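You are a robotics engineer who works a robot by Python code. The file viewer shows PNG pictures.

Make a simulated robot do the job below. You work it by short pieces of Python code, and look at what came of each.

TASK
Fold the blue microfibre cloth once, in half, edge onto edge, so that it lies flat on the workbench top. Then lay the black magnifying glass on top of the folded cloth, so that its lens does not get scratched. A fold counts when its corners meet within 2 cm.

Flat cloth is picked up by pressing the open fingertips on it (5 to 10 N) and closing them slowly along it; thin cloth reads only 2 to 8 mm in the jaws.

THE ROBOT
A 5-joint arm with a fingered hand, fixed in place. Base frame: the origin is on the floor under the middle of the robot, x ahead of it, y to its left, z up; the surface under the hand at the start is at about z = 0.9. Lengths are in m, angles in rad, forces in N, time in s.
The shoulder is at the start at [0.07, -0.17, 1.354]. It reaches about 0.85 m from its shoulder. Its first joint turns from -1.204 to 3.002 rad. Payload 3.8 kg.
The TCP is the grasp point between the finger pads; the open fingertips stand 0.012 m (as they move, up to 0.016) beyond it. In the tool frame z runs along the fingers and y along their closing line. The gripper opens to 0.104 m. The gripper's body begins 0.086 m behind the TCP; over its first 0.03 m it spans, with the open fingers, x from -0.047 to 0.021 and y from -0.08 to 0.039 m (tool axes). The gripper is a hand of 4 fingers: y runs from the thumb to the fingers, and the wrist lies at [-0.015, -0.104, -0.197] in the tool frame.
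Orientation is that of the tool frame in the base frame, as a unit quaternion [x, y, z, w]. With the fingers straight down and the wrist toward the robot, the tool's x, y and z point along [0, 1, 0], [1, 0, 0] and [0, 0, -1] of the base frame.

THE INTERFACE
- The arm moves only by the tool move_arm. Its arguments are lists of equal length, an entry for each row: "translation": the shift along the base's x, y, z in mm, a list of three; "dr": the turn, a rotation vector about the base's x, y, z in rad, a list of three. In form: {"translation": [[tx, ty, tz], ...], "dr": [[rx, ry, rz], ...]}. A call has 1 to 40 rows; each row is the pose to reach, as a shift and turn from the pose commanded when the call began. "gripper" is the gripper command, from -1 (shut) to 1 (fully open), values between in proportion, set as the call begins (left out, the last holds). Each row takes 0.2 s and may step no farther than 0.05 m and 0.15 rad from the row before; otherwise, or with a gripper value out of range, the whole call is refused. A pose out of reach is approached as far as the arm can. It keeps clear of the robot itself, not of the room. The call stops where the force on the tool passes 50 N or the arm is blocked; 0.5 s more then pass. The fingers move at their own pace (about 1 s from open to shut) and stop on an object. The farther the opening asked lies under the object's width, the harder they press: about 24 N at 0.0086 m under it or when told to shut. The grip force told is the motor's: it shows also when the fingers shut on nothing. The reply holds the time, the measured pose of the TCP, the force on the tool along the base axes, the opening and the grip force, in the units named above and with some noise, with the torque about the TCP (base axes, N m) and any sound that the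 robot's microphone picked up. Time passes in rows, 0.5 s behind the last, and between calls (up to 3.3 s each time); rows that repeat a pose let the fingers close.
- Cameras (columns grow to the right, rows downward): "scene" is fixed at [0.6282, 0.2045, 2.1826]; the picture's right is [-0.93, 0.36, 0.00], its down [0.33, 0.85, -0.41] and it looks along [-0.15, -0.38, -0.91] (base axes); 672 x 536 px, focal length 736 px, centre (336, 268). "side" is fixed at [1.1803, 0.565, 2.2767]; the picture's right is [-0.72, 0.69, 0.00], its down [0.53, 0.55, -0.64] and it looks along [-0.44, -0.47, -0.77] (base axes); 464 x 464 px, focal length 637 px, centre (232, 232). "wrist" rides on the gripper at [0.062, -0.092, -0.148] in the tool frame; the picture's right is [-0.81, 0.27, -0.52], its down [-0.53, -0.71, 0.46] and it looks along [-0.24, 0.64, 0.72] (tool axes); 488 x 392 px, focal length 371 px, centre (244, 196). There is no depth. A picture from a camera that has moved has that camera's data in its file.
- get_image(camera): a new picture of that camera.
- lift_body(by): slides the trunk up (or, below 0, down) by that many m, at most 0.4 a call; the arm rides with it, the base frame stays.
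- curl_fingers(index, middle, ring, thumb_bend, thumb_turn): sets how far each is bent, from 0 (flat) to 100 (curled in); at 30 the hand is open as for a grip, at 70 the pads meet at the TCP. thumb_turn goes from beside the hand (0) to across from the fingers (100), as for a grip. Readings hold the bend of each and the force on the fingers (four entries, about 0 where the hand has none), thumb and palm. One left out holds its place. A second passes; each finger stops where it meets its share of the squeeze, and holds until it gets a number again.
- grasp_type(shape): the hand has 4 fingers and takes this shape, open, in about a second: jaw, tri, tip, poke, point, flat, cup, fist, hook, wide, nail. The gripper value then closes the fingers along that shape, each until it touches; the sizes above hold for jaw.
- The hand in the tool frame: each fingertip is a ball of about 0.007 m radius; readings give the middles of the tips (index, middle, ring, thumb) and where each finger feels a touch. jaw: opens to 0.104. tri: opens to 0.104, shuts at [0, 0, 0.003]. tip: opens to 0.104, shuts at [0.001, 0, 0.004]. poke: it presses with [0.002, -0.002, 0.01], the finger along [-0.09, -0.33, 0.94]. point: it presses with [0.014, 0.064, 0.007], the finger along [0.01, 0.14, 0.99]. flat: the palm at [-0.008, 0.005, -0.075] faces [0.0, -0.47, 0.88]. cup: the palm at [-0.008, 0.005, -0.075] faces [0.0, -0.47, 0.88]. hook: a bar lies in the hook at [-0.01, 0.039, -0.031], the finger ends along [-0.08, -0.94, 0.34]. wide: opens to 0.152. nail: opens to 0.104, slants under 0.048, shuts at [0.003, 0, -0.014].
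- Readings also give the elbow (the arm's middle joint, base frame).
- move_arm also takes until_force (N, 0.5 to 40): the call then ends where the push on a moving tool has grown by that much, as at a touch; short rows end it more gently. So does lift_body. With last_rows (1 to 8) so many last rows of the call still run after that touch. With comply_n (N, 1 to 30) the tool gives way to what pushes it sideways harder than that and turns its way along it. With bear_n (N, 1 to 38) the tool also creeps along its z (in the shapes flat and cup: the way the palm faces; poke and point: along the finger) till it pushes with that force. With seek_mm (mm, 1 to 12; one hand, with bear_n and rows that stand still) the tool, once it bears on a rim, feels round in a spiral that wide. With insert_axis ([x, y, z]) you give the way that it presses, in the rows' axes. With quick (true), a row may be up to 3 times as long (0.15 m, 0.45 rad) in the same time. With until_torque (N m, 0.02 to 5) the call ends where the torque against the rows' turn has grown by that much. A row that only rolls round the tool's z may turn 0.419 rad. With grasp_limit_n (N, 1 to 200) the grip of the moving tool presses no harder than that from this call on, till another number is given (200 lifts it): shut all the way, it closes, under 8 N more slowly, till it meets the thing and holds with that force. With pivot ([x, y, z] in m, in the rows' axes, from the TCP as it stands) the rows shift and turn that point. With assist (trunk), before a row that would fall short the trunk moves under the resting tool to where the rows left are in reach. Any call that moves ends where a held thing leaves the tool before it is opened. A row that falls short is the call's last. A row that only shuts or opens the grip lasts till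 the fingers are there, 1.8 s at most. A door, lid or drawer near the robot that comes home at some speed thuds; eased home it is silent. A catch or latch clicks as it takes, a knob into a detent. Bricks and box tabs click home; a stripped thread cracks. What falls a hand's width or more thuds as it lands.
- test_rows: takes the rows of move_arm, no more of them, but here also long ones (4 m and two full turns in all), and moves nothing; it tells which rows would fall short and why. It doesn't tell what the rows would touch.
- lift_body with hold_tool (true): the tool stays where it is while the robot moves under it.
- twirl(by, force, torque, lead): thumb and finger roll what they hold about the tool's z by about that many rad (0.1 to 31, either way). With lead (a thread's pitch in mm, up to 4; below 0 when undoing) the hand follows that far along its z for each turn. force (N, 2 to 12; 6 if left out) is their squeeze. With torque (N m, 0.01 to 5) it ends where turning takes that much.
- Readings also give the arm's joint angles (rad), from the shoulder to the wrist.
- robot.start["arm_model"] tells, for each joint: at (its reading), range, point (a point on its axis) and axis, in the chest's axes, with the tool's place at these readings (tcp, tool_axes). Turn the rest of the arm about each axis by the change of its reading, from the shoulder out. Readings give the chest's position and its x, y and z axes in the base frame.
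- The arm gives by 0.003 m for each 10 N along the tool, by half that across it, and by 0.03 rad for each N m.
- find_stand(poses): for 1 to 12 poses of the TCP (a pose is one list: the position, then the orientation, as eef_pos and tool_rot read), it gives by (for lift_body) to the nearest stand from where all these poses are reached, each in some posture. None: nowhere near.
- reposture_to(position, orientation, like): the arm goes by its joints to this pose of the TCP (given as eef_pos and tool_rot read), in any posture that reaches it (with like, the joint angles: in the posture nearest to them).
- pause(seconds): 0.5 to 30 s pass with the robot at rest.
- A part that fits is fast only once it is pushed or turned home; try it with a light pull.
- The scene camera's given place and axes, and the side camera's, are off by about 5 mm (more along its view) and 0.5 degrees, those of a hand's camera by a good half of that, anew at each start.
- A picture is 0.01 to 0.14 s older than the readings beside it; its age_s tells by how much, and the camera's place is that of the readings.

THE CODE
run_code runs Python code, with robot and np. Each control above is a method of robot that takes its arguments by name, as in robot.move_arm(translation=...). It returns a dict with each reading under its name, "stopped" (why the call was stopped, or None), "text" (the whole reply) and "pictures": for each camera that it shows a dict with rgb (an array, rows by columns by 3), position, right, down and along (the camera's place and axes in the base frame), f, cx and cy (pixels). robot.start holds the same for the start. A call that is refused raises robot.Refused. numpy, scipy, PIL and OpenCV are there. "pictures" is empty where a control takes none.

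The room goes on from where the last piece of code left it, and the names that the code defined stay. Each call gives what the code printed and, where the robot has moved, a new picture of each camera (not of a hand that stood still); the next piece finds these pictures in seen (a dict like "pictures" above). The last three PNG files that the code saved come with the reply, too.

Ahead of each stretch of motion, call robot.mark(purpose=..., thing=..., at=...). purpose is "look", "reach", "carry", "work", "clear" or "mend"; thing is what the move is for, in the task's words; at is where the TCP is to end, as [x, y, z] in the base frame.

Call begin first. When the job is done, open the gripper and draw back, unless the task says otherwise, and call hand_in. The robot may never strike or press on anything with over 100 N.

Request:
begin()

```text
The code runs in /workdir/runs/start0.
time_s: 0.0
eef_pos: [0.4076, -0.1517, 1.0556]
tool_rot: [0.706, 0.709, 0.002, -0.002]
force: [-0.6, -0.6, -0.5]
torque: [0.0, 0.06, 0.0]
grip_width: 0.1033
finger_force: 0.0
shape: jaw
bend: [30.0, 30.0, 30.0, 30.0, 97.0]
finger forces: [0.1, 0.0, 0.1, 0.1, 0.0, 0.0]
fingertips: [[0.0052, 0.0579, 0.0025], [-0.0111, 0.0588, 0.0031], [-0.0284, 0.0589, 0.0001], [-0.0005, -0.0588, 0.0023]]
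joint angles: [0.117, -0.007, 0.0, 2.51, 0.0, -1.981, -0.003]
elbow: [0.1378, -0.1643, 1.0199]
trunk travel left (down, up): [-0.806, 0.134]
chest position: [-0.0001, -0.0005, 1.3536]
chest axes: [[1.0, 0.0, 0.0], [0.0, 1.0, 0.0001], [0.0, -0.0001, 1.0]]
at 0 s; pictures: scene, wrist, side
```

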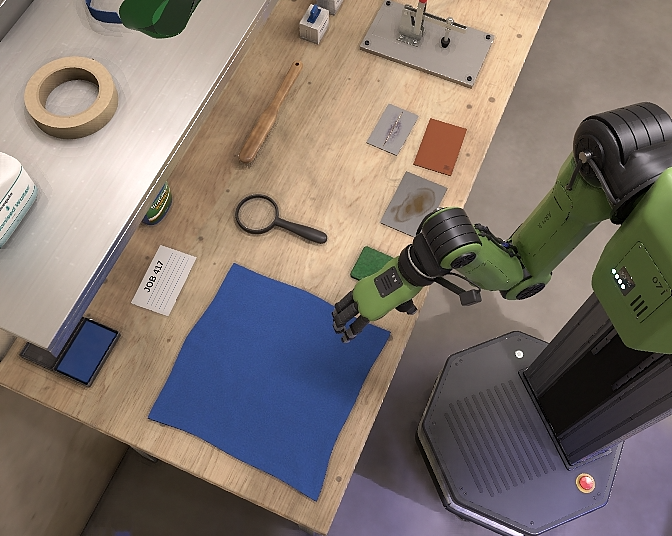

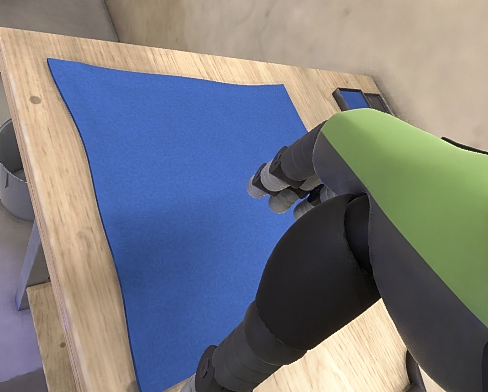

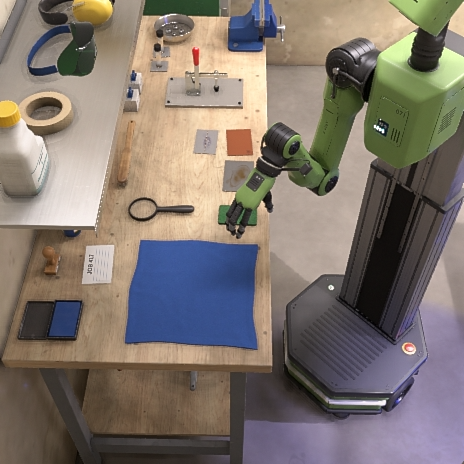

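```python
import numpy as np, cv2
from PIL import Image
S=robot.start
print(S.keys())
for k,v in S.items():
    if k not in('pictures','text'): print(k,v)
for c,p in S['pictures'].items():
    print(c,{k:(v if k!='rgb' else v.shape) for k,v in p.items()})
def up(img,box,s,name):
    x0,y0,x1,y1=box
    im=Image.fromarray(np.asarray(img).astype(np.uint8)).crop(box).resize(((x1-x0)*s,(y1-y0)*s),Image.LANCZOS); im.save(name)
up(S['pictures']['scene']['rgb'],(120,170,440,520),3,'a.png')
up(S['pictures']['side']['rgb'],(90,170,300,380),5,'b.png')
up(S['pictures']['wrist']['rgb'],(0,0,488,392),2,'c.png')
```

```text
dict_keys(['stopped', 'text', 'time_s', 'eef_pos', 'tool_rot', 'force', 'torque', 'grip_width', 'finger_force', 'shape', 'bend', 'finger forces', 'fingertips', 'joint angles', 'elbow', 'trunk travel left (down, up)', 'chest position', 'chest axes', 'pictures', 'arm_model'])
stopped None
time_s 0.0
eef_pos [0.4076, -0.1517, 1.0556]
tool_rot [0.706, 0.709, 0.002, -0.002]
force [-0.6, -0.6, -0.5]
torque [0.0, 0.06, 0.0]
grip_width 0.1033
finger_force 0.0
shape jaw
bend [30.0, 30.0, 30.0, 30.0, 97.0]
finger forces [0.1, 0.0, 0.1, 0.1, 0.0, 0.0]
fingertips [[0.0052, 0.0579, 0.0025], [-0.0111, 0.0588, 0.0031], [-0.0284, 0.0589, 0.0001], [-0.0005, -0.0588, 0.0023]]
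joint angles [0.117, -0.007, 0.0, 2.51, 0.0, -1.981, -0.003]
elbow [0.1378, -0.1643, 1.0199]
trunk travel left (down, up) [-0.806, 0.134]
chest position [-0.0001, -0.0005, 1.3536]
chest axes [[1.0, 0.0, 0.0], [0.0, 1.0, 0.0001], [0.0, -0.0001, 1.0]]
arm_model {'at': [0.11781, -0.00681, 0.0, 2.50909, 0.0, -1.98112, -0.00314], 'range': [[-1.15192, 2.96706], [-0.40143, 2.56563], [0.0, 0.0], [0.03491, 2.51327], [0.0, 0.0], [-2.00713, 2.00713], [-3.00197, 3.00197]], 'point': [[0.07, -0.1003, 0.0001], [0.07, -0.1694, 0.0001], [0.0819, -0.1687, -0.1011], [0.1393, -0.1671, -0.3336], [0.2098, -0.1675, -0.2692], [0.3047, -0.1685, -0.1015], [0.3378, -0.1682, -0.1454]], 'axis': [[0.0, -1.0, 0.0001], [-0.9931, 0.0, -0.1175], [0.0, 0.0, 0.0], [0.0008, -1.0, -0.0067], [0.0, 0.0, 0.0], [0.0008, -1.0, -0.0067], [0.6018, 0.0058, -0.7986]], 'slides': [False, False, False, False, False, False, False], 'tcp': [0.4091, -0.1523, -0.2986], 'tool_axes': [[-0.0033, 1.0, 0.0048], [1.0, 0.0033, 0.0], [0.0, 0.0048, -1.0]]}
scene {'position': array([0.6282, 0.2045, 2.1826]), 'right': array([-0.9324,  0.3613,  0.    ]), 'down': array([ 0.3299,  0.8514, -0.4079]), 'along': array([-0.1474, -0.3803, -0.913 ]), 'f': 736.3, 'cx': 336.0, 'cy': 268.0, 'age_s': 0.115, 'rgb': (536, 672, 3)}
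wrist {'position': array([ 0.3165, -0.0903,  1.2038]), 'right': array([ 0.2772, -0.8122,  0.5133]), 'down': array([-0.7109, -0.5328, -0.4591]), 'along': array([ 0.6464, -0.2376, -0.7251]), 'f': 371.3, 'cx': 244.0, 'cy': 196.0, 'age_s': 0.11, 'rgb': (392, 488, 3)}
side {'position': array([1.1803, 0.565 , 2.2767]), 'right': array([-0.7241,  0.6897,  0.    ]), 'down': array([ 0.5282,  0.5546, -0.6431]), 'along': array([-0.4435, -0.4657, -0.7658]), 'f': 637.4, 'cx': 232.0, 'cy': 232.0, 'age_s': 0.107, 'rgb': (464, 464, 3)}
at 0 s; pictures: a.png, b.png, c.png
```

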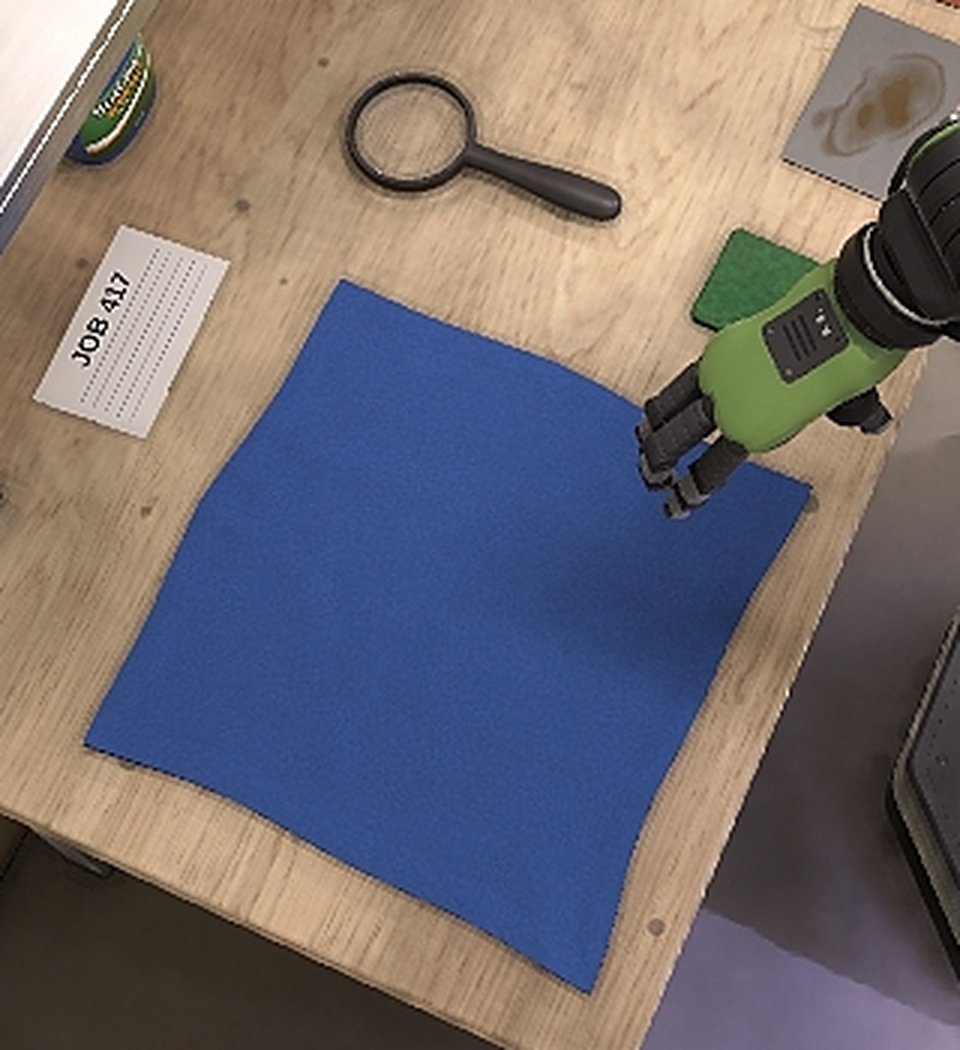

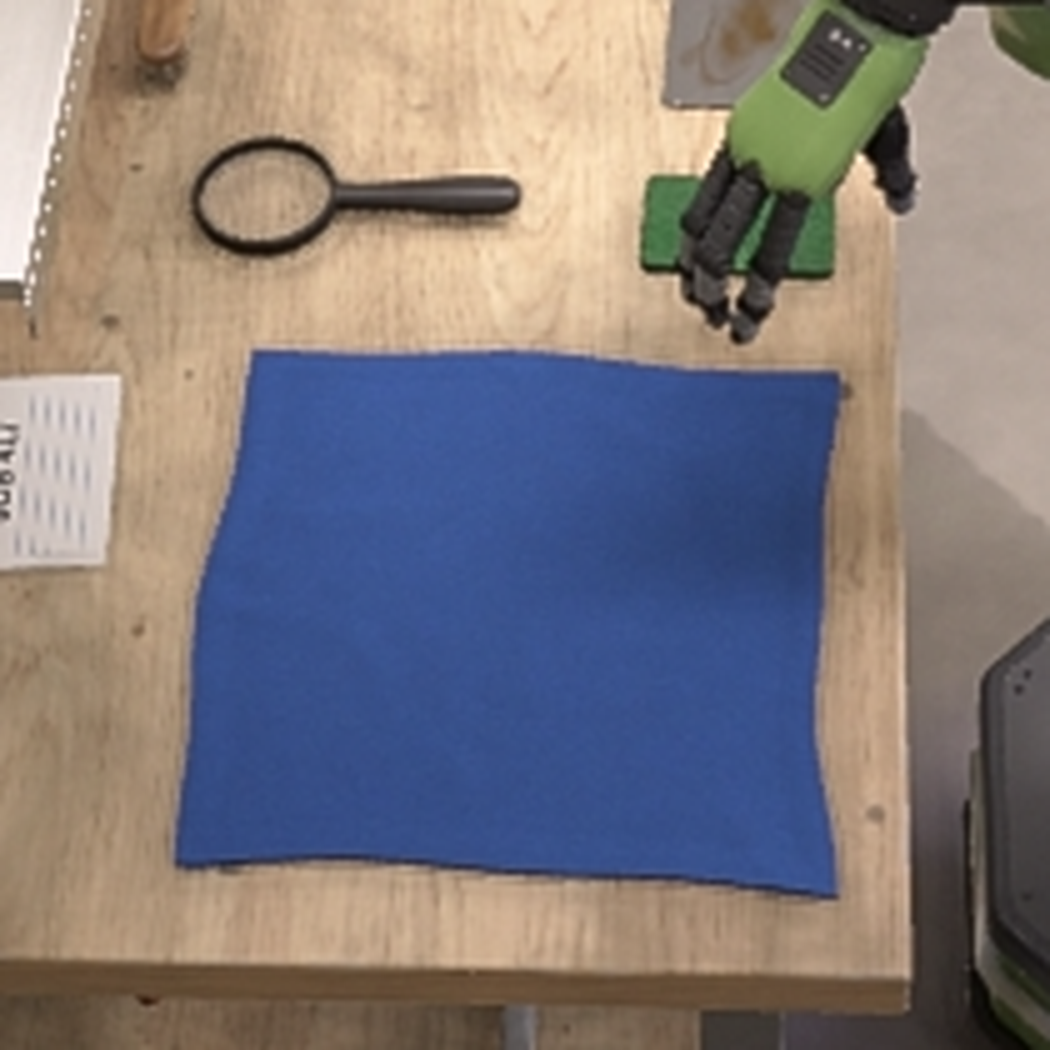

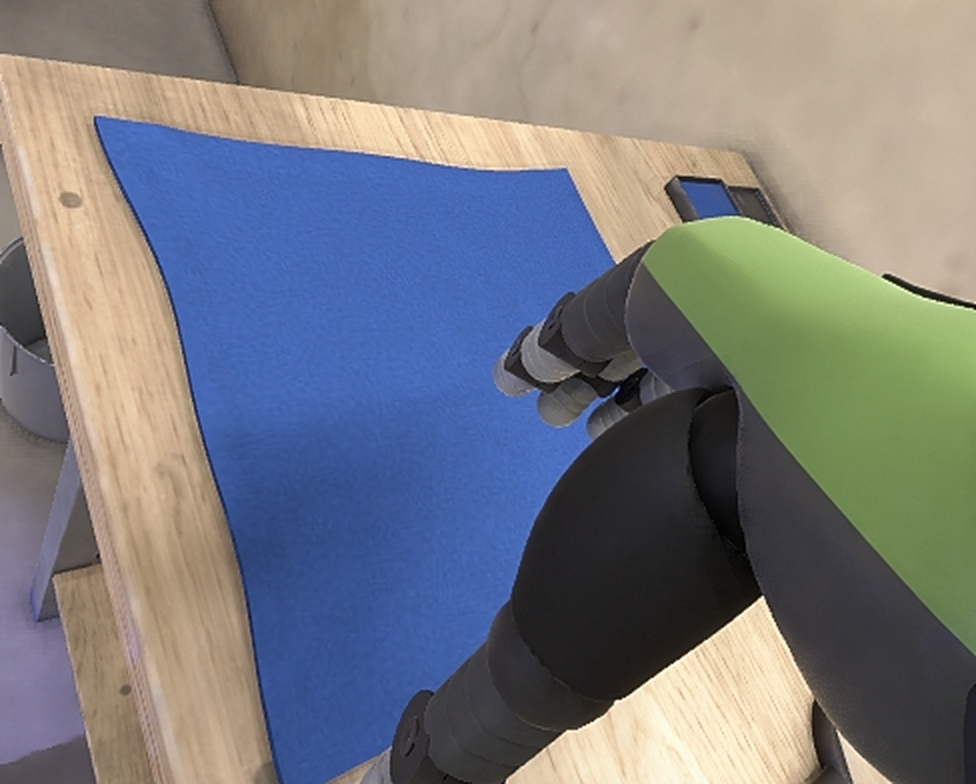

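```python
from scipy.spatial.transform import Rotation as R
def ray(p,u,v):
    d=np.array(p['along'])+np.array(p['right'])*(u-p['cx'])/p['f']+np.array(p['down'])*(v-p['cy'])/p['f']
    return np.array(p['position']),d/np.linalg.norm(d)
def onz(p,u,v,z=0.9):
    o,d=ray(p,u,v); return o+d*(z-o[2])/d[2]
def tri(rs):
    A=np.zeros((3,3));b=np.zeros(3)
    for o,d in rs:
        M=np.eye(3)-np.outer(d,d);A+=M;b+=M@o
    x=np.linalg.solve(A,b)
    return x,[round(float(np.linalg.norm(np.cross(x-o,d))),4) for o,d in rs]
def proj(p,X):
    d=np.array(X)-p['position']; z=d@p['along']
    return np.array([p['cx']+p['f']*(d@p['right'])/z,p['cy']+p['f']*(d@p['down'])/z])
P0=S['pictures']; sc,sd,wr=P0['scene'],P0['side'],P0['wrist']
np.set_printoptions(precision=4,suppress=True,linewidth=160)
A=lambda x,y:(120+x/3,170+y/3)
B=lambda x,y:(90+x/5,170+y/5)
C=lambda x,y:(x/2,y/2)
pts={'c_farR':(A(342,279),B(253,350),None),'c_nearR':(A(813,487),B(840,373),None),'c_nearL':(A(590,994),B(837,897),C(94,117)),'c_farL':(A(84,745),B(175,866),C(567,168)),
'lens':(A(411,131),B(265,196),None),'hend':(A(621,207),B(521,194),None),'neck':(A(472,154),B(336,196),None),'knot':(A(656,927),B(875,813),C(70,199))}
for k,(a,b,c) in pts.items():
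    rs=[ray(sc,*a),ray(sd,*b)]+([ray(wr,*c)] if c else [])
    print(k,tri(rs),onz(sc,*a),onz(sd,*b),onz(wr,*c) if c else '')
def ortho(p,x0=0.2,x1=0.95,y0=-0.55,y1=0.35,z=0.9,res=0.001):
    xs=np.arange(x1,x0,-res); ys=np.arange(y1,y0,-res)
    X,Y=np.meshgrid(xs,ys,indexing='ij')
    D=np.stack([X,Y,np.full_like(X,z)],-1)-p['position']
    zz=D@p['along']; u=p['cx']+p['f']*(D@p['right'])/zz-0.5; v=p['cy']+p['f']*(D@p['down'])/zz-0.5
    im=cv2.remap(np.asarray(p['rgb']).astype(np.uint8),u.astype(np.float32),v.astype(np.float32),cv2.INTER_CUBIC)
    for x in np.arange(np.ceil(x0*10)/10,x1,0.1):
        r=int((x1-x)/res); cv2.line(im,(0,r),(im.shape[1],r),(255,255,0),1); cv2.putText(im,'x%.1f'%x,(2,r-2),0,0.45,(255,0,0),1)
    for y in np.arange(np.ceil(y0*10)/10,y1,0.1):
        c=int((y1-y)/res); cv2.line(im,(c,0),(c,im.shape[0]),(255,255,0),1); cv2.putText(im,'y%.1f'%y,(c+2,12),0,0.45,(255,0,0),1)
    return im
Image.fromarray(ortho(sc,0.1,1.0,-0.7,0.35)).save('a.png'); Image.fromarray(ortho(sd,0.1,1.0,-0.7,0.35)).save('b.png')
```

```text
c_farR (array([ 0.602 , -0.3968,  0.936 ]), [0.0041, 0.0041]) [ 0.5993 -0.4101  0.9   ] [ 0.5878 -0.427   0.9   ] 
c_nearR (array([ 0.3833, -0.1647,  0.9385]), [0.0039, 0.0039]) [ 0.3737 -0.1726  0.9   ] [ 0.3623 -0.1894  0.9   ] 
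c_nearL (array([0.6004, 0.0514, 0.9026]), [0.0077, 0.0083, 0.005]) [0.6056 0.0569 0.9   ] [0.5964 0.0418 0.9   ] [0.5965 0.0531 0.9   ]
c_farL (array([ 0.8257, -0.1842,  0.9043]), [0.0076, 0.0082, 0.0042]) [ 0.8316 -0.1801  0.9   ] [ 0.82   -0.1951  0.9   ] [ 0.8249 -0.1835  0.9   ]
lens (array([ 0.529 , -0.4778,  0.9398]), [0.004, 0.004]) [ 0.524  -0.4956  0.9   ] [ 0.5107 -0.5134  0.9   ] 
hend (array([ 0.4239, -0.3783,  0.9414]), [0.0042, 0.0042]) [ 0.4151 -0.3936  0.9   ] [ 0.4018 -0.4119  0.9   ] 
neck (array([ 0.4986, -0.4503,  0.938 ]), [0.0052, 0.0052]) [ 0.4923 -0.465   0.9   ] [ 0.4808 -0.4849  0.9   ] 
knot (array([0.5522, 0.0305, 0.8999]), [0.0083, 0.0086, 0.0055]) [0.5582 0.0364 0.9   ] [0.5491 0.0214 0.9   ] [0.5457 0.0313 0.9   ]
at 0 s; pictures: a.png, b.png
```

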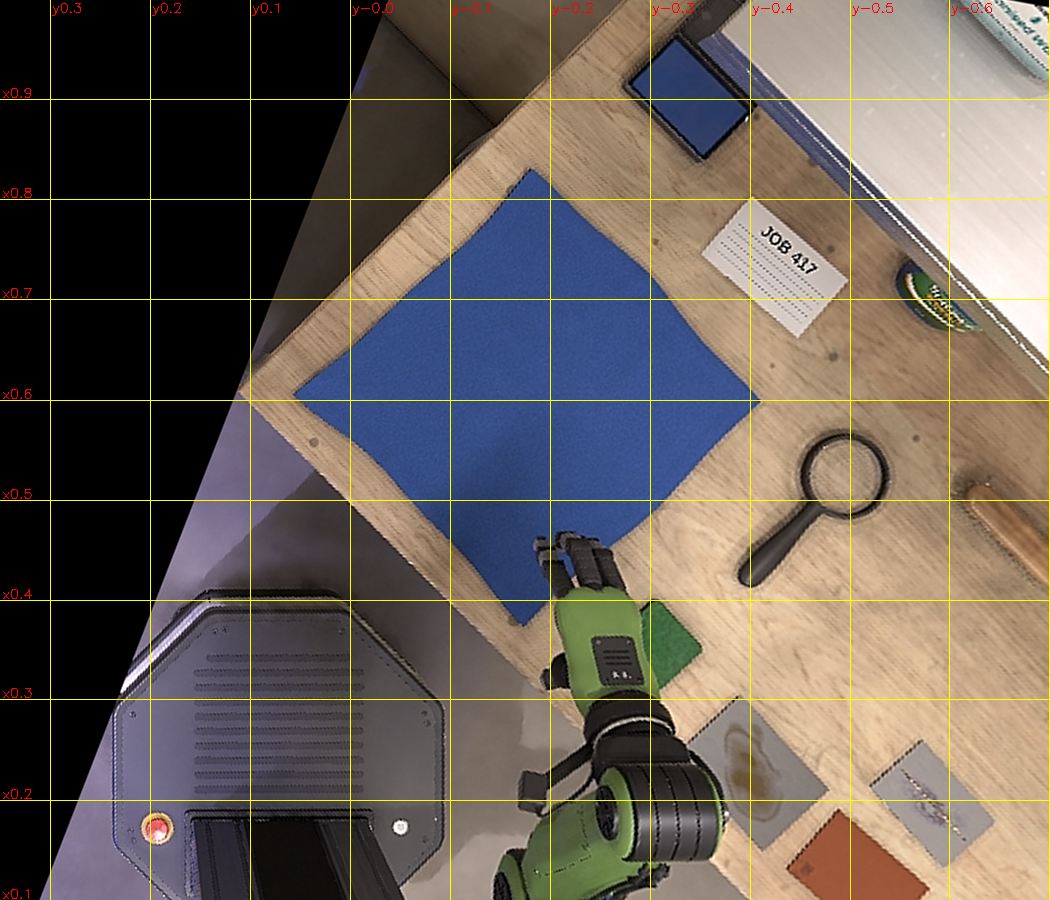

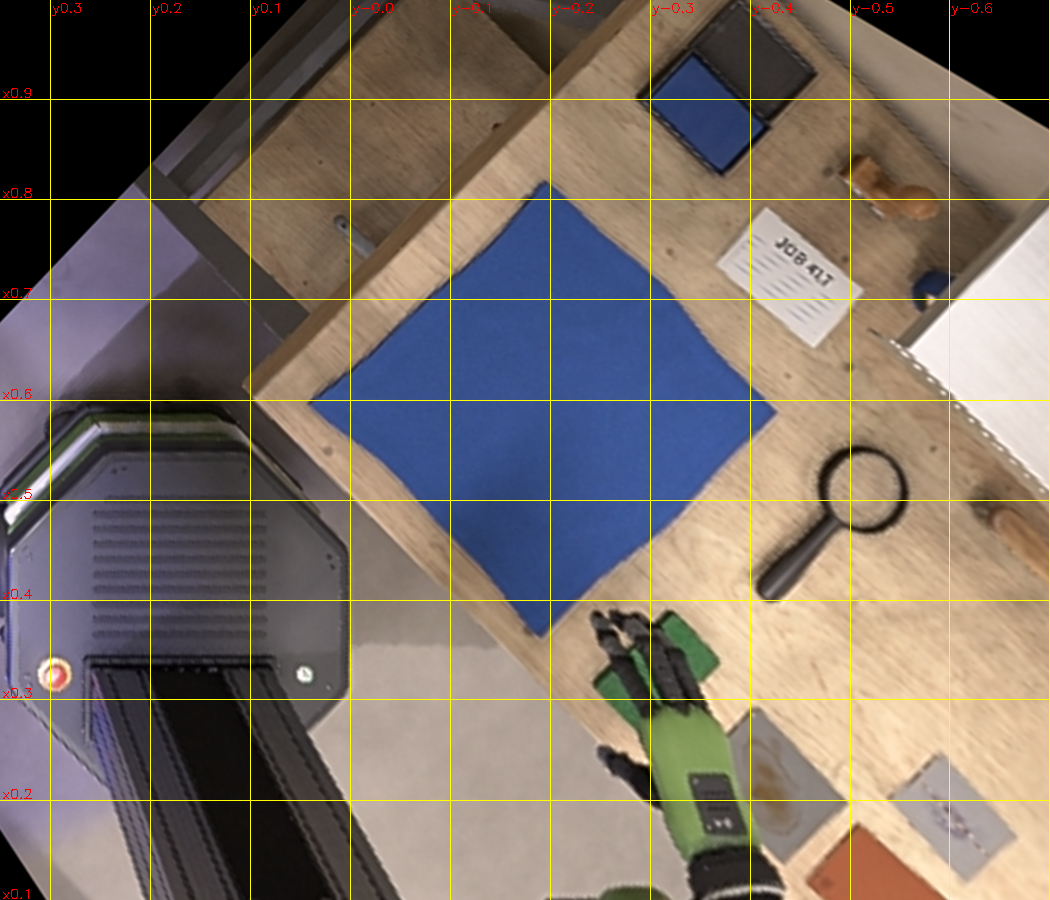

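```python
from scipy.optimize import least_squares
AM=S['arm_model']; q0=np.array(AM['at']); JP=np.array(AM['point']); JA=np.array(AM['axis']); RG=np.array(AM['range'])
act=[0,1,3,5,6]
T0=np.array(AM['tcp']); RT0=np.array(AM['tool_axes']).T
CH0=np.array(S['chest position'])
def rot(a,t):
    a=a/np.linalg.norm(a);K=np.array([[0,-a[2],a[1]],[a[2],0,-a[0]],[-a[1],a[0],0]]);return np.eye(3)+np.sin(t)*K+(1-np.cos(t))*K@K
def fk(q5,h=0.0,full=False):
    Rm=np.eye(3);t=np.zeros(3);ps=[]
    for j,q in zip(act,q5):
        ps.append(Rm@JP[j]+t+CH0+[0,0,h])
        Rj=rot(JA[j],q-q0[j]); t=t+Rm@(JP[j]-Rj@JP[j]); Rm=Rm@Rj
    p=Rm@T0+t+CH0+[0,0,h]
    return (p,Rm@RT0,ps) if full else (p,Rm@RT0)
print(fk(q0[act]))
def Rtool(yaw,roll=0,pitch=0):
    # yaw of closing line; roll about closing line; pitch about tool x
    B=np.array([[0,1,0],[1,0,0],[0,0,-1.]]).T
    return rot(np.array([0,0,1.]),yaw)@B@rot(np.array([1.,0,0]),pitch)@rot(np.array([0,1.,0]),roll)
lo,hi=RG[act,0],RG[act,1]
def ik_vert(p,h,n=12,seed=0):
    rng=np.random.default_rng(seed);out=[]
    for i in range(n):
        qi=lo+(hi-lo)*rng.random(5) if i else np.clip(q0[act],lo+.01,hi-.01)
        def f(q):
            pp,Rm=fk(q,h);return np.r_[pp-p,0.3*(Rm[:,2]-[0,0,-1])]
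        r=least_squares(f,qi,bounds=(lo,hi),max_nfev=60)
        if np.linalg.norm(r.fun)<1e-3 and not any(np.allclose(r.x,o,atol=0.03) for o in out): out.append(r.x)
    return out
def yawof(Rm): return np.degrees(np.arctan2(Rm[1,1],Rm[0,1]))
tp={'NL':(0.50,-0.075),'NR':(0.50,-0.28),'FL':(0.70,-0.08),'FR':(0.70,-0.285),'N':(0.40,-0.177),'L':(0.60,0.025),'F':(0.80,-0.183),'R':(0.597,-0.385),'hand':(0.455,-0.435),'lens':(0.52,-0.497)}
for k,p in tp.items():
    print(k)
    for h in(-0.2,-0.1,0,0.13):
        s=ik_vert(np.array([*p,0.912]),h,6)
        print('  ',h,[(round(yawof(fk(q,h)[1])),np.round(q,2).tolist()) for q in s])
```

```text
(array([ 0.409 , -0.1528,  1.055 ]), array([[-0.0033,  1.    ,  0.    ],
       [ 1.    ,  0.0033,  0.0048],
       [ 0.0048,  0.    , -1.    ]]))
NL
   -0.2 []
   -0.1 [(19, [0.24, -0.21, 2.08, -1.72, -0.34])]
   0 [(16, [0.1, -0.19, 1.88, -1.36, -0.31])]
   0.13 [(12, [0.06, -0.15, 1.47, -0.9, -0.25])]
NR
   -0.2 [(30, [-0.67, 2.37, 1.99, 0.02, 1.99])]
   -0.1 [(-30, [0.23, 0.32, 2.08, -1.74, 0.54])]
   0 [(-25, [0.08, 0.29, 1.88, -1.38, 0.49])]
   0.13 [(-19, [0.05, 0.23, 1.46, -0.9, 0.39])]
FL
   -0.2 [(11, [0.9, -0.12, 1.29, -1.55, -0.13])]
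   -0.1 [(11, [0.77, -0.12, 1.17, -1.31, -0.14])]
   0 [(10, [0.72, -0.11, 0.91, -0.99, -0.13])]
   0.13 []
FR
   -0.2 [(-20, [0.9, 0.21, 1.28, -1.55, 0.22])]
   -0.1 [(-19, [0.77, 0.2, 1.16, -1.31, 0.24])]
   0 [(-17, [0.73, 0.18, 0.89, -0.99, 0.23])]
   0.13 []
N
   -0.2 []
   -0.1 [(-6, [-0.04, 0.08, 2.47, -1.79, 0.13])]
   0 [(-4, [-0.22, 0.07, 2.23, -1.36, 0.12])]
   0.13 [(-3, [-0.26, 0.05, 1.79, -0.89, 0.09])]
L
   -0.2 [(35, [0.71, -0.36, 1.63, -1.78, -0.46])]
   -0.1 [(33, [0.54, -0.34, 1.54, -1.52, -0.49])]
   0 [(30, [0.44, -0.31, 1.34, -1.21, -0.47])]
   0.13 [(24, [0.48, -0.25, 0.83, -0.71, -0.38])]
F
   -0.2 []
   -0.1 []
   0 []
   0.13 []
R
   -0.2 [(-45, [0.69, 0.45, 1.64, -1.82, 0.59]), (6, [-0.86, 2.45, 1.54, 0.12, 2.38])]
   -0.1 [(-43, [0.52, 0.42, 1.55, -1.56, 0.64]), (-12, [-1.13, 2.56, 1.53, -0.19, 2.74])]
   0 [(-38, [0.42, 0.38, 1.35, -1.24, 0.61])]
   0.13 [(-31, [0.47, 0.32, 0.81, -0.71, 0.48])]
hand
   -0.2 []
   -0.1 [(-80, [0.24, 0.64, 1.89, -1.98, 1.29]), (39, [-0.87, 1.97, 1.56, 0.43, 1.44])]
   0 [(-65, [0.06, 0.59, 1.76, -1.55, 1.19])]
   0.13 [(-45, [-0.0, 0.49, 1.37, -0.93, 0.91])]
lens
   -0.2 [(-79, [0.61, 0.69, 1.61, -1.99, 1.04]), (31, [-0.8, 2.11, 1.24, 0.7, 1.68])]
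   -0.1 [(-77, [0.44, 0.64, 1.53, -1.74, 1.13]), (-8, [-0.99, 2.14, 1.51, -0.04, 2.26])]
   0 [(-67, [0.31, 0.59, 1.37, -1.39, 1.07])]
   0.13 [(-51, [0.33, 0.49, 0.9, -0.8, 0.84])]
at 0 s; pictures: none, as the robot has not moved
```

```python
def bluemask(rgb):
    a=np.asarray(rgb).astype(float); m=((a[...,2]-a[...,0])>35).astype(np.uint8)
    n,l,st,_=cv2.connectedComponentsWithStats(m); k=1+np.argmax(st[1:,4]); return (l==k).astype(np.uint8)
U=np.array([1,1,0])/2**.5; V=np.array([1,-1,0])/2**.5; C0=np.array([0.598,-0.18,0.9])
def orthoUV(p,z=0.902,half=0.26,res=0.0005,c=C0,grid=True):
    # rows: V from +half (top) to -half ; cols: U from +half (left) to -half
    s=np.arange(half,-half,-res); Vv,Uu=np.meshgrid(s,s,indexing='ij')
    X=c+Vv[...,None]*V+Uu[...,None]*U; X[...,2]=z
    D=X-p['position']; zz=D@p['along']; u=p['cx']+p['f']*(D@p['right'])/zz-0.5; v=p['cy']+p['f']*(D@p['down'])/zz-0.5
    im=cv2.remap(np.asarray(p['rgb']).astype(np.uint8),u.astype(np.float32),v.astype(np.float32),cv2.INTER_CUBIC)
    if grid:
        for t in np.arange(-0.2,0.21,0.1):
            r=int(round((half-t)/res)); cv2.line(im,(0,r),(im.shape[1],r),(255,255,0),1); cv2.line(im,(r,0),(r,im.shape[0]),(255,255,0),1)
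            cv2.putText(im,'v%.1f'%t,(2,r-2),0,0.45,(255,0,0),1); cv2.putText(im,'u%.1f'%t,(r+2,12),0,0.45,(255,0,0),1)
    return im
Image.fromarray(orthoUV(wr)).save('a.png');Image.fromarray(orthoUV(sc)).save('b.png')
up(wr['rgb'],(30,40,190,200),6,'c.png')
```

```text
at 0 s; pictures: a.png, b.png, c.png
```

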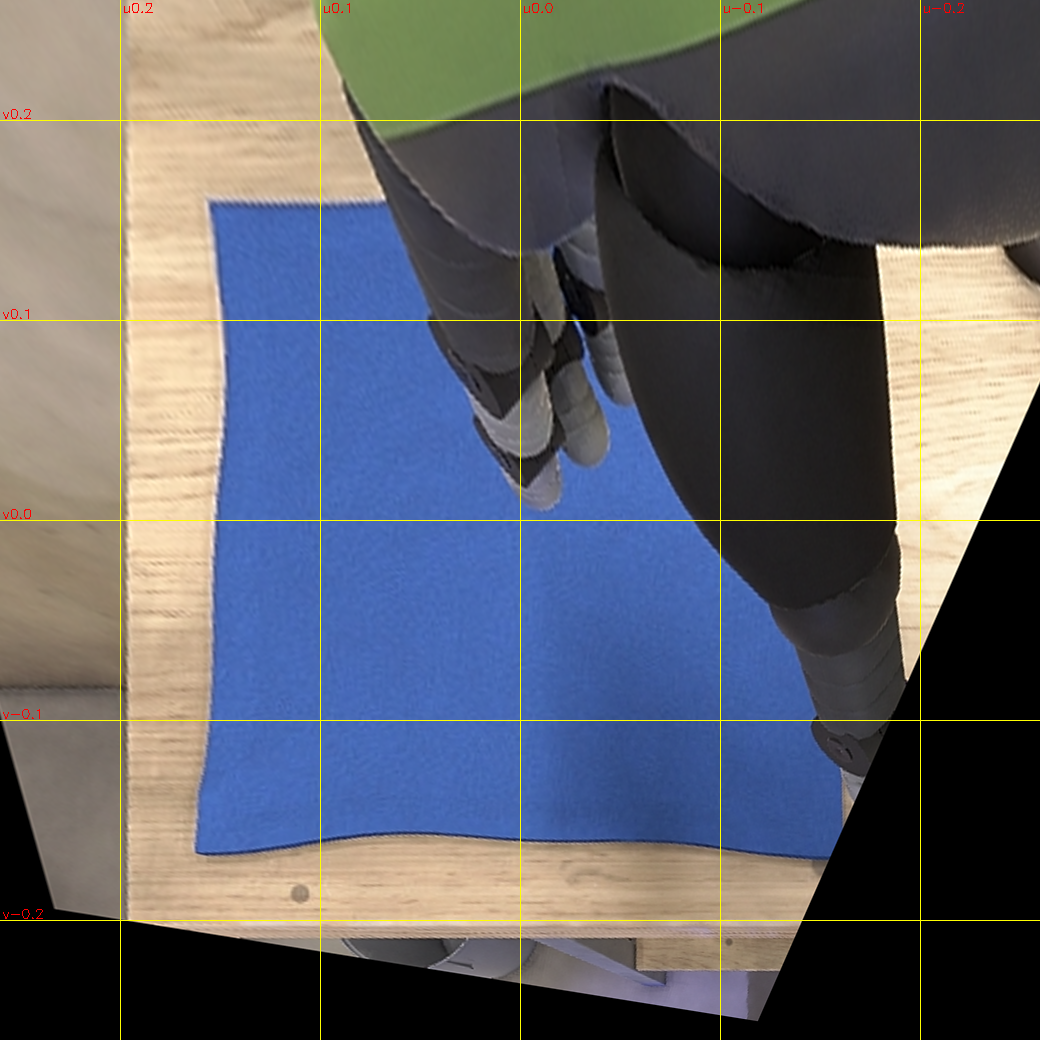

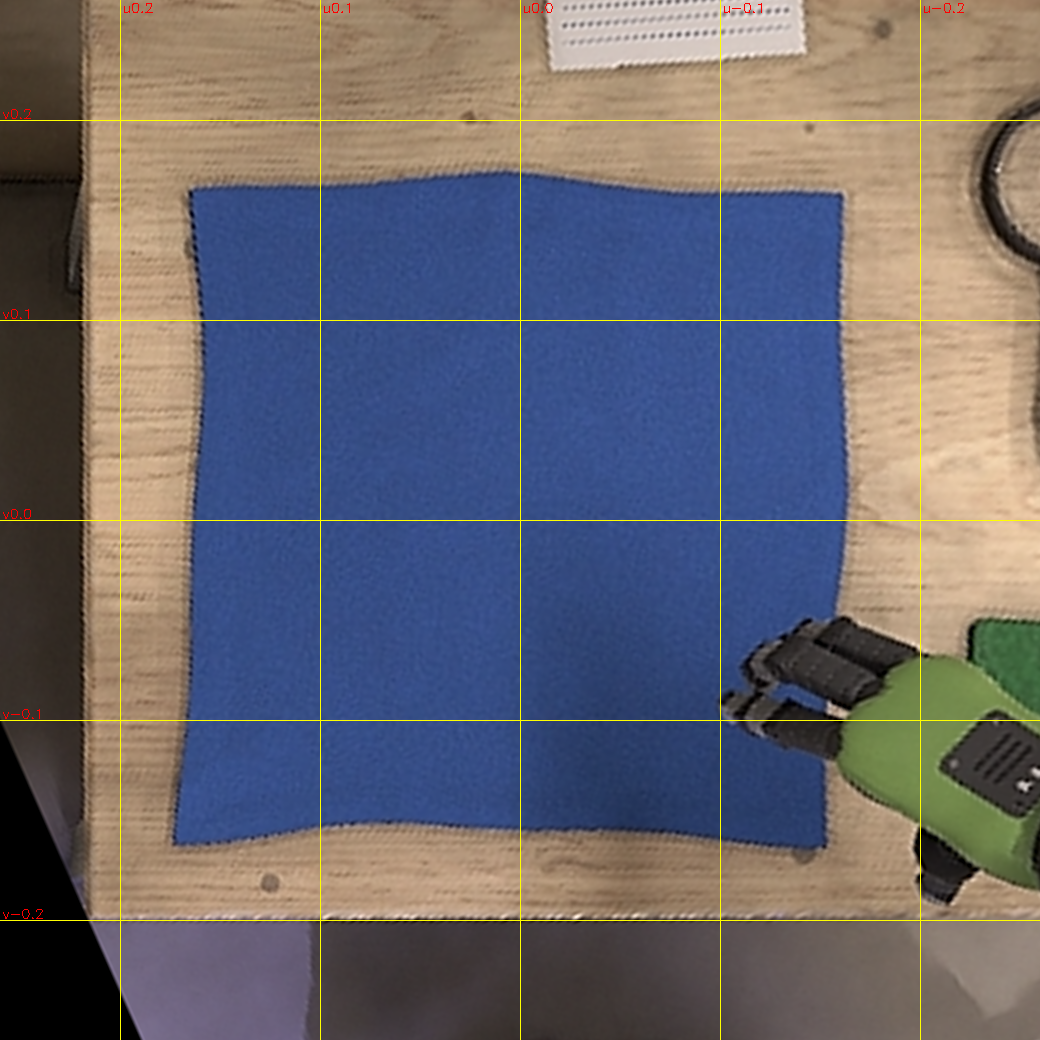

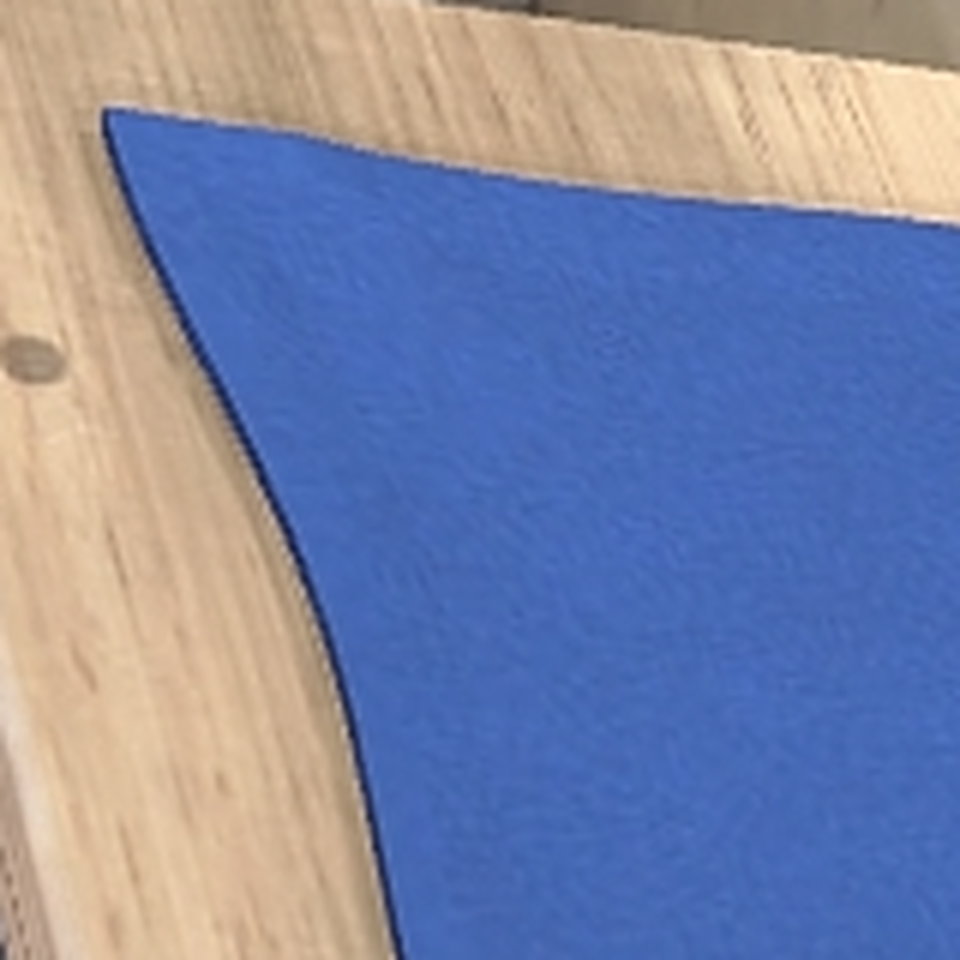

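```python
def ik_gen(p,h,qi,res):
    def f(q):
        pp,Rm=fk(q,h);return np.r_[pp-p,0.3*np.array(res(Rm))]
    r=least_squares(f,np.clip(qi,lo+1e-3,hi-1e-3),bounds=(lo,hi),max_nfev=80)
    return r.x,np.linalg.norm(r.fun)
vert=lambda Rm:Rm[:,2]-[0,0,-1]
qB=np.array([-0.87,1.97,1.56,0.43,1.44]); qA=np.array([0.3,0.1,1.6,-1.3,0.1])
print('posture B')
for k in ['NR','hand','R','N','NL','FR','FL']:
    for h in(-0.3,-0.25,-0.2,-0.15,-0.1,-0.05,0):
        q,e=ik_gen(np.array([*tp[k],0.912]),h,qB,vert)
        if e<2e-3:
            p,Rm,ps=fk(q,h,True); print(k,h,round(yawof(Rm)),np.round(q,2),'elbow',ps[2],'wrist',ps[3])
print('level closing line, set yaw -> roll about it')
def lev(yaw):
    d=np.array([np.cos(yaw),np.sin(yaw),0]); return lambda Rm:Rm[:,1]-d
for k,yaws in [('FR',(-45,-35,-25,-15)),('NL',(-45,-20,-10,0,10)),('FL',(45,35,25)),('NR',(45,20,0,-10,-45))]:
    for h in(-0.1,0,0.1):
        o=[]
        for y in yaws:
            q,e=ik_gen(np.array([*tp[k],0.912]),h,qA,lev(np.radians(y)))
            Rm=fk(q,h)[1]; o.append((y,round(np.degrees(np.arcsin(Rm[2,0]))) if e<2e-3 else None))
        print(k,h,o)
```

```text
posture B
NR -0.3 55 [-0.48  2.41  1.8   0.6   1.75] elbow [ 0.2133 -0.3971  1.2634] wrist [ 0.4519 -0.3739  1.1092]
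NR -0.25 47 [-0.57  2.37  1.88  0.38  1.79] elbow [ 0.2257 -0.4061  1.2937] wrist [ 0.4393 -0.3663  1.1092]
NR -0.2 30 [-0.67  2.37  1.99  0.02  1.99] elbow [ 0.2432 -0.407   1.3266] wrist [ 0.4166 -0.3447  1.1092]
NR -0.15 7 [-0.83  2.49  2.09 -0.39  2.39] elbow [ 0.2888 -0.3769  1.3631] wrist [ 0.3982 -0.3077  1.1092]
hand -0.15 68 [-0.88  2.11  1.36  0.91  1.14] elbow [ 0.2223 -0.4621  1.2906] wrist [ 0.4288 -0.5372  1.1092]
hand -0.1 39 [-0.87  1.97  1.56  0.43  1.44] elbow [ 0.1899 -0.4826  1.3169] wrist [ 0.3828 -0.512   1.1092]
hand -0.05 -16 [-1.04  2.09  1.85 -0.47  2.32] elbow [ 0.2296 -0.465   1.3635] wrist [ 0.3504 -0.421   1.1092]
R -0.3 22 [-0.68  2.44  1.4   0.53  2.15] elbow [ 0.256  -0.3892  1.2366] wrist [ 0.5061 -0.4386  1.1092]
R -0.25 15 [-0.76  2.43  1.48  0.33  2.23] elbow [ 0.2681 -0.3911  1.2709] wrist [ 0.5001 -0.4267  1.1092]
R -0.2 6 [-0.86  2.45  1.54  0.12  2.38] elbow [ 0.2871 -0.3858  1.3032] wrist [ 0.4945 -0.4101  1.1092]
R -0.15 -4 [-0.98  2.5   1.56 -0.06  2.56] elbow [ 0.3128 -0.3729  1.3301] wrist [ 0.4918 -0.3926  1.1092]
R -0.1 -12 [-1.13  2.56  1.53 -0.19  2.74] elbow [ 0.3394 -0.3555  1.349 ] wrist [ 0.4917 -0.3782  1.1092]
N -0.3 58 [-0.29  2.49  2.31  0.27  1.84] elbow [ 0.1763 -0.3756  1.3038] wrist [ 0.358  -0.2738  1.1092]
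N -0.25 47 [-0.43  2.47  2.4  -0.04  1.92] elbow [ 0.2078 -0.3813  1.3327] wrist [ 0.3399 -0.2638  1.1092]
level closing line, set yaw -> roll about it
FR -0.1 [(-45, 21), (-35, 12), (-25, 4), (-15, -3)]
FR 0 [(-45, 23), (-35, 13), (-25, 5), (-15, -2)]
FR 0.1 [(-45, 26), (-35, None), (-25, None), (-15, None)]
NL -0.1 [(-45, 58), (-20, 27), (-10, 19), (0, 12), (10, 5)]
NL 0 [(-45, 56), (-20, 25), (-10, 17), (0, 10), (10, 4)]
NL 0.1 [(-45, 55), (-20, 23), (-10, 15), (0, 8), (10, 2)]
FL -0.1 [(45, -28), (35, -18), (25, -10)]
FL 0 [(45, -29), (35, -19), (25, -11)]
FL 0.1 [(45, -31), (35, -20), (25, None)]
NR -0.1 [(45, -62), (20, -33), (0, -18), (-10, -12), (-45, 11)]
NR 0 [(45, -59), (20, -30), (0, -16), (-10, -9), (-45, 17)]
NR 0.1 [(45, -58), (20, -28), (0, -13), (-10, -6), (-45, 23)]
at 0 s; pictures: none, as the robot has not moved
```

```python
import time, os
print(os.cpu_count())
def edgeprof(p,side,z=0.902):
    res=0.00025; half=0.2
    im=orthoUV(p,z,half,res,grid=False).astype(float)
    b=im[...,2]-im[...,0]
    s=np.arange(half,-half,-res)
    if side in('L','R'): b=b.T
    out=[]
    rng=(s>0.13)&(s<0.19) if side in('T','L') else (s<-0.13)&(s>-0.19)
    for j in range(0,len(s),4):
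        col=b[rng,j]; ss=s[rng]
        if side in('B','R'): col=col[::-1];ss=ss[::-1]
        k=np.argmax(col>0)
        if k>0: out.append((s[j],ss[k-1]+(ss[k]-ss[k-1])*(0-col[k-1])/(col[k]-col[k-1])))
    return np.array(out)
im=np.full((1000,1300,3),255,np.uint8)
for i,(p,side) in enumerate([(wr,'B'),(sc,'B'),(sc,'T'),(wr,'L'),(sc,'L'),(sc,'R')]):
    e=edgeprof(p,side); m=np.median(e[:,1])
    for a,b in e: cv2.circle(im,(int(650-a*3600),int(100+i*160-(b-m)*10000)),1,(0,0,0),-1)
    cv2.putText(im,side+' %.4f'%m,(5,100+i*160),0,0.5,(255,0,0),1)
for t in np.arange(-0.16,0.161,0.04): cv2.line(im,(int(650-t*3600),0),(int(650-t*3600),1000),(200,200,255),1)
Image.fromarray(im).save('a.png')
```

```text
2
at 0 s; pictures: a.png
```

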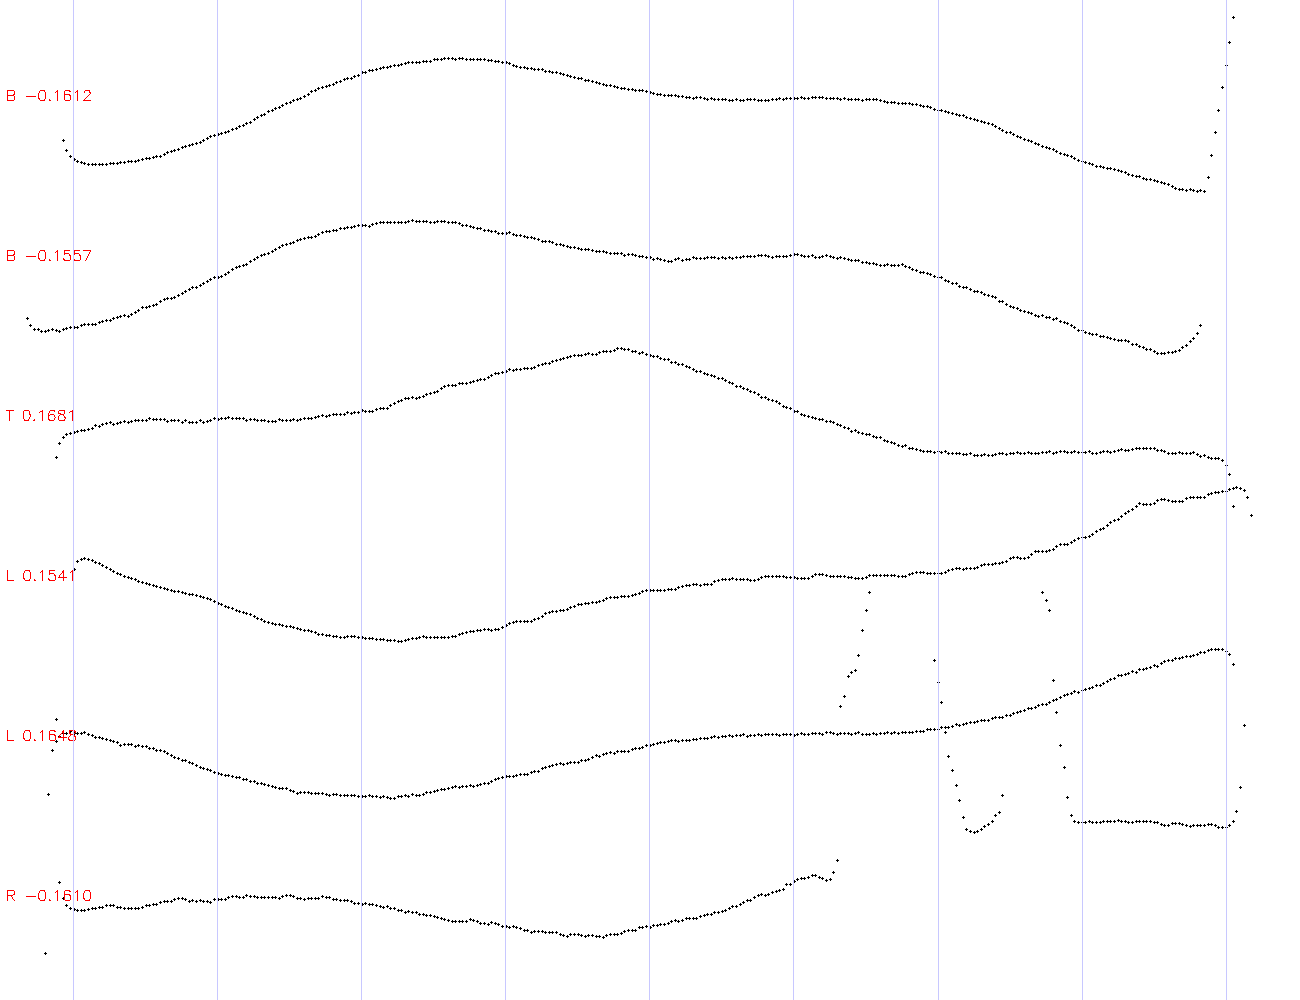

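```python
import scipy.sparse as sp
class Cloth:
    def __init__(s,n=13,c=0.02,L=0.32,mass=0.03,k=200.,mu=0.6,alt=False):
        s.n=n;g=np.linspace(-L/2,L/2,n);X,Y=np.meshgrid(g,g,indexing='ij')
        s.x0=np.c_[X.ravel(),Y.ravel(),np.zeros(n*n)];s.x=s.x0.copy();s.v=np.zeros_like(s.x);T=[]
        for i in range(n-1):
            for j in range(n-1):
                a,b,c_,d=i*n+j,(i+1)*n+j,(i+1)*n+j+1,i*n+j+1
                T+=[(a,b,d),(b,c_,d)] if (alt and (i+j)%2) else [(a,b,c_),(a,c_,d)]
        s.T=np.array(T);E={}
        for t in T:
            for i in range(3): E.setdefault(tuple(sorted((t[i],t[(i+1)%3]))),[]).append(t[(i+2)%3])
        e=np.array(list(E));m=len(e)
        s.D=sp.csr_matrix((np.r_[np.ones(m),-np.ones(m)],(np.r_[np.arange(m),np.arange(m)],np.r_[e[:,0],e[:,1]])),(m,n*n));s.Dt=s.D.T.tocsr()
        s.l=np.linalg.norm(s.D@s.x,axis=1);s.m=mass/n/n;s.k=k;s.mu=mu
        Db=c**3*mass/L/L*9.81;Q=np.zeros((n*n,n*n))
        cot=lambda a,b:a@b/np.linalg.norm(np.cross(a,b))
        for (a,b),o in E.items():
            if len(o)==2:
                x0,x1,x2,x3=s.x[[a,b,o[0],o[1]]];e0=x1-x0;e1=x2-x0;e2=x3-x0;e3=x2-x1;e4=x3-x1
                c1,c2,c3,c4=cot(e0,e1),cot(e0,e2),cot(-e0,e3),cot(-e0,e4)
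                K=np.array([c3+c4,c1+c2,-c1-c3,-c2-c4]);Ar=(np.linalg.norm(np.cross(e0,e1))+np.linalg.norm(np.cross(e0,e2)))/2
                ix=[a,b,o[0],o[1]];Q[np.ix_(ix,ix)]+=np.outer(K,K)/Ar*Db
        s.Q=sp.csr_matrix(Q);s.dt=0.9/np.sqrt((4*k+np.abs(Q).sum(1).max()/2)/s.m)
    def run(s,T,ids=None,path=None,damp=4.):
        dt=s.dt;N=int(T/dt)
        for it in range(N):
            d=s.D@s.x;l=np.sqrt((d*d).sum(1));d/=l[:,None];dv=((s.D@s.v)*d).sum(1)
            f=-(s.Dt@(d*(s.k*(l-s.l)+s.k*dt*0.3*dv)[:,None]))-s.Q@s.x
            v=s.v*(1-damp*dt)+f*(dt/s.m);v[:,2]-=9.81*dt
            j=np.maximum(0,-(s.x[:,2]/dt+v[:,2]));v[:,2]+=j
            vt=np.hypot(v[:,0],v[:,1])+1e-12;v[:,:2]*=np.maximum(0,1-s.mu*j/vt)[:,None]
            if ids is not None: v[ids]=(path((it+1)/N)-s.x[ids])/dt
            s.v=v;s.x=s.x+v*dt
    def draw(s,sz=240):
        im=np.full((sz,sz,3),235,np.uint8);P=lambda x:np.c_[sz/2-x[:,1]*sz/0.44,sz/2-x[:,0]*sz/0.44]
        cv2.polylines(im,[P(np.array([[.16,.16],[.16,-.16],[-.16,-.16],[-.16,.16]])).astype(np.int32)],True,(150,150,150))
        X=s.x[s.T];nn=np.cross(X[:,1]-X[:,0],X[:,2]-X[:,0]);nn/=np.linalg.norm(nn,axis=1)[:,None]
        for i in np.argsort(X[:,:,2].mean(1)-1e-3*s.x0[s.T][:,:,0].mean(1)):
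            b=0.4+0.6*abs(nn[i,2]);col=(np.array([60,100,230]) if nn[i,2]>0 else np.array([240,160,40]))*b
            cv2.fillConvexPoly(im,P(X[i]).astype(np.int32),col.tolist());cv2.polylines(im,[P(X[i]).astype(np.int32)],True,(col*0.8).tolist())
        for p in P(s.x[[0,s.n-1]]): cv2.circle(im,(int(p[0]),int(p[1])),3,(255,0,0),-1)
        return im
    def err(s):
        n=s.n;return np.round([np.linalg.norm(s.x[0]-s.x[n*(n-1)]),np.linalg.norm(s.x[n-1]-s.x[-1])],3)
t0=time.time();rows=[]
for c in(0.015,0.03,0.05):
  for H in(0.07,0.15):
    cl=Cloth(11,c);i=[5];p0=cl.x[i].copy();r=[]
    arc=lambda t:p0+np.array([0.16*(1-np.cos(np.pi*t)),0,H*np.sin(np.pi*t)+0.015*t])
    for a in range(4):
        cl.run(0.7,i,lambda t:arc((a+t)/4));r.append(cl.draw())
    cl.run(0.7);r.append(cl.draw());rows.append(np.hstack(r));print(c,H,cl.err(),time.time()-t0)
Image.fromarray(np.vstack(rows)).save('a.png')
```

```text
0.015 0.07 [0.001 0.121] 1.351794719696045
0.015 0.15 [0.014 0.194] 2.659391403198242
0.03 0.07 [0. 0.] 3.8837783336639404
0.03 0.15 [0.    0.169] 5.306269884109497
0.05 0.07 [0. 0.] 6.432015657424927
0.05 0.15 [0. 0.] 7.587399959564209
at 0 s; pictures: a.png
```

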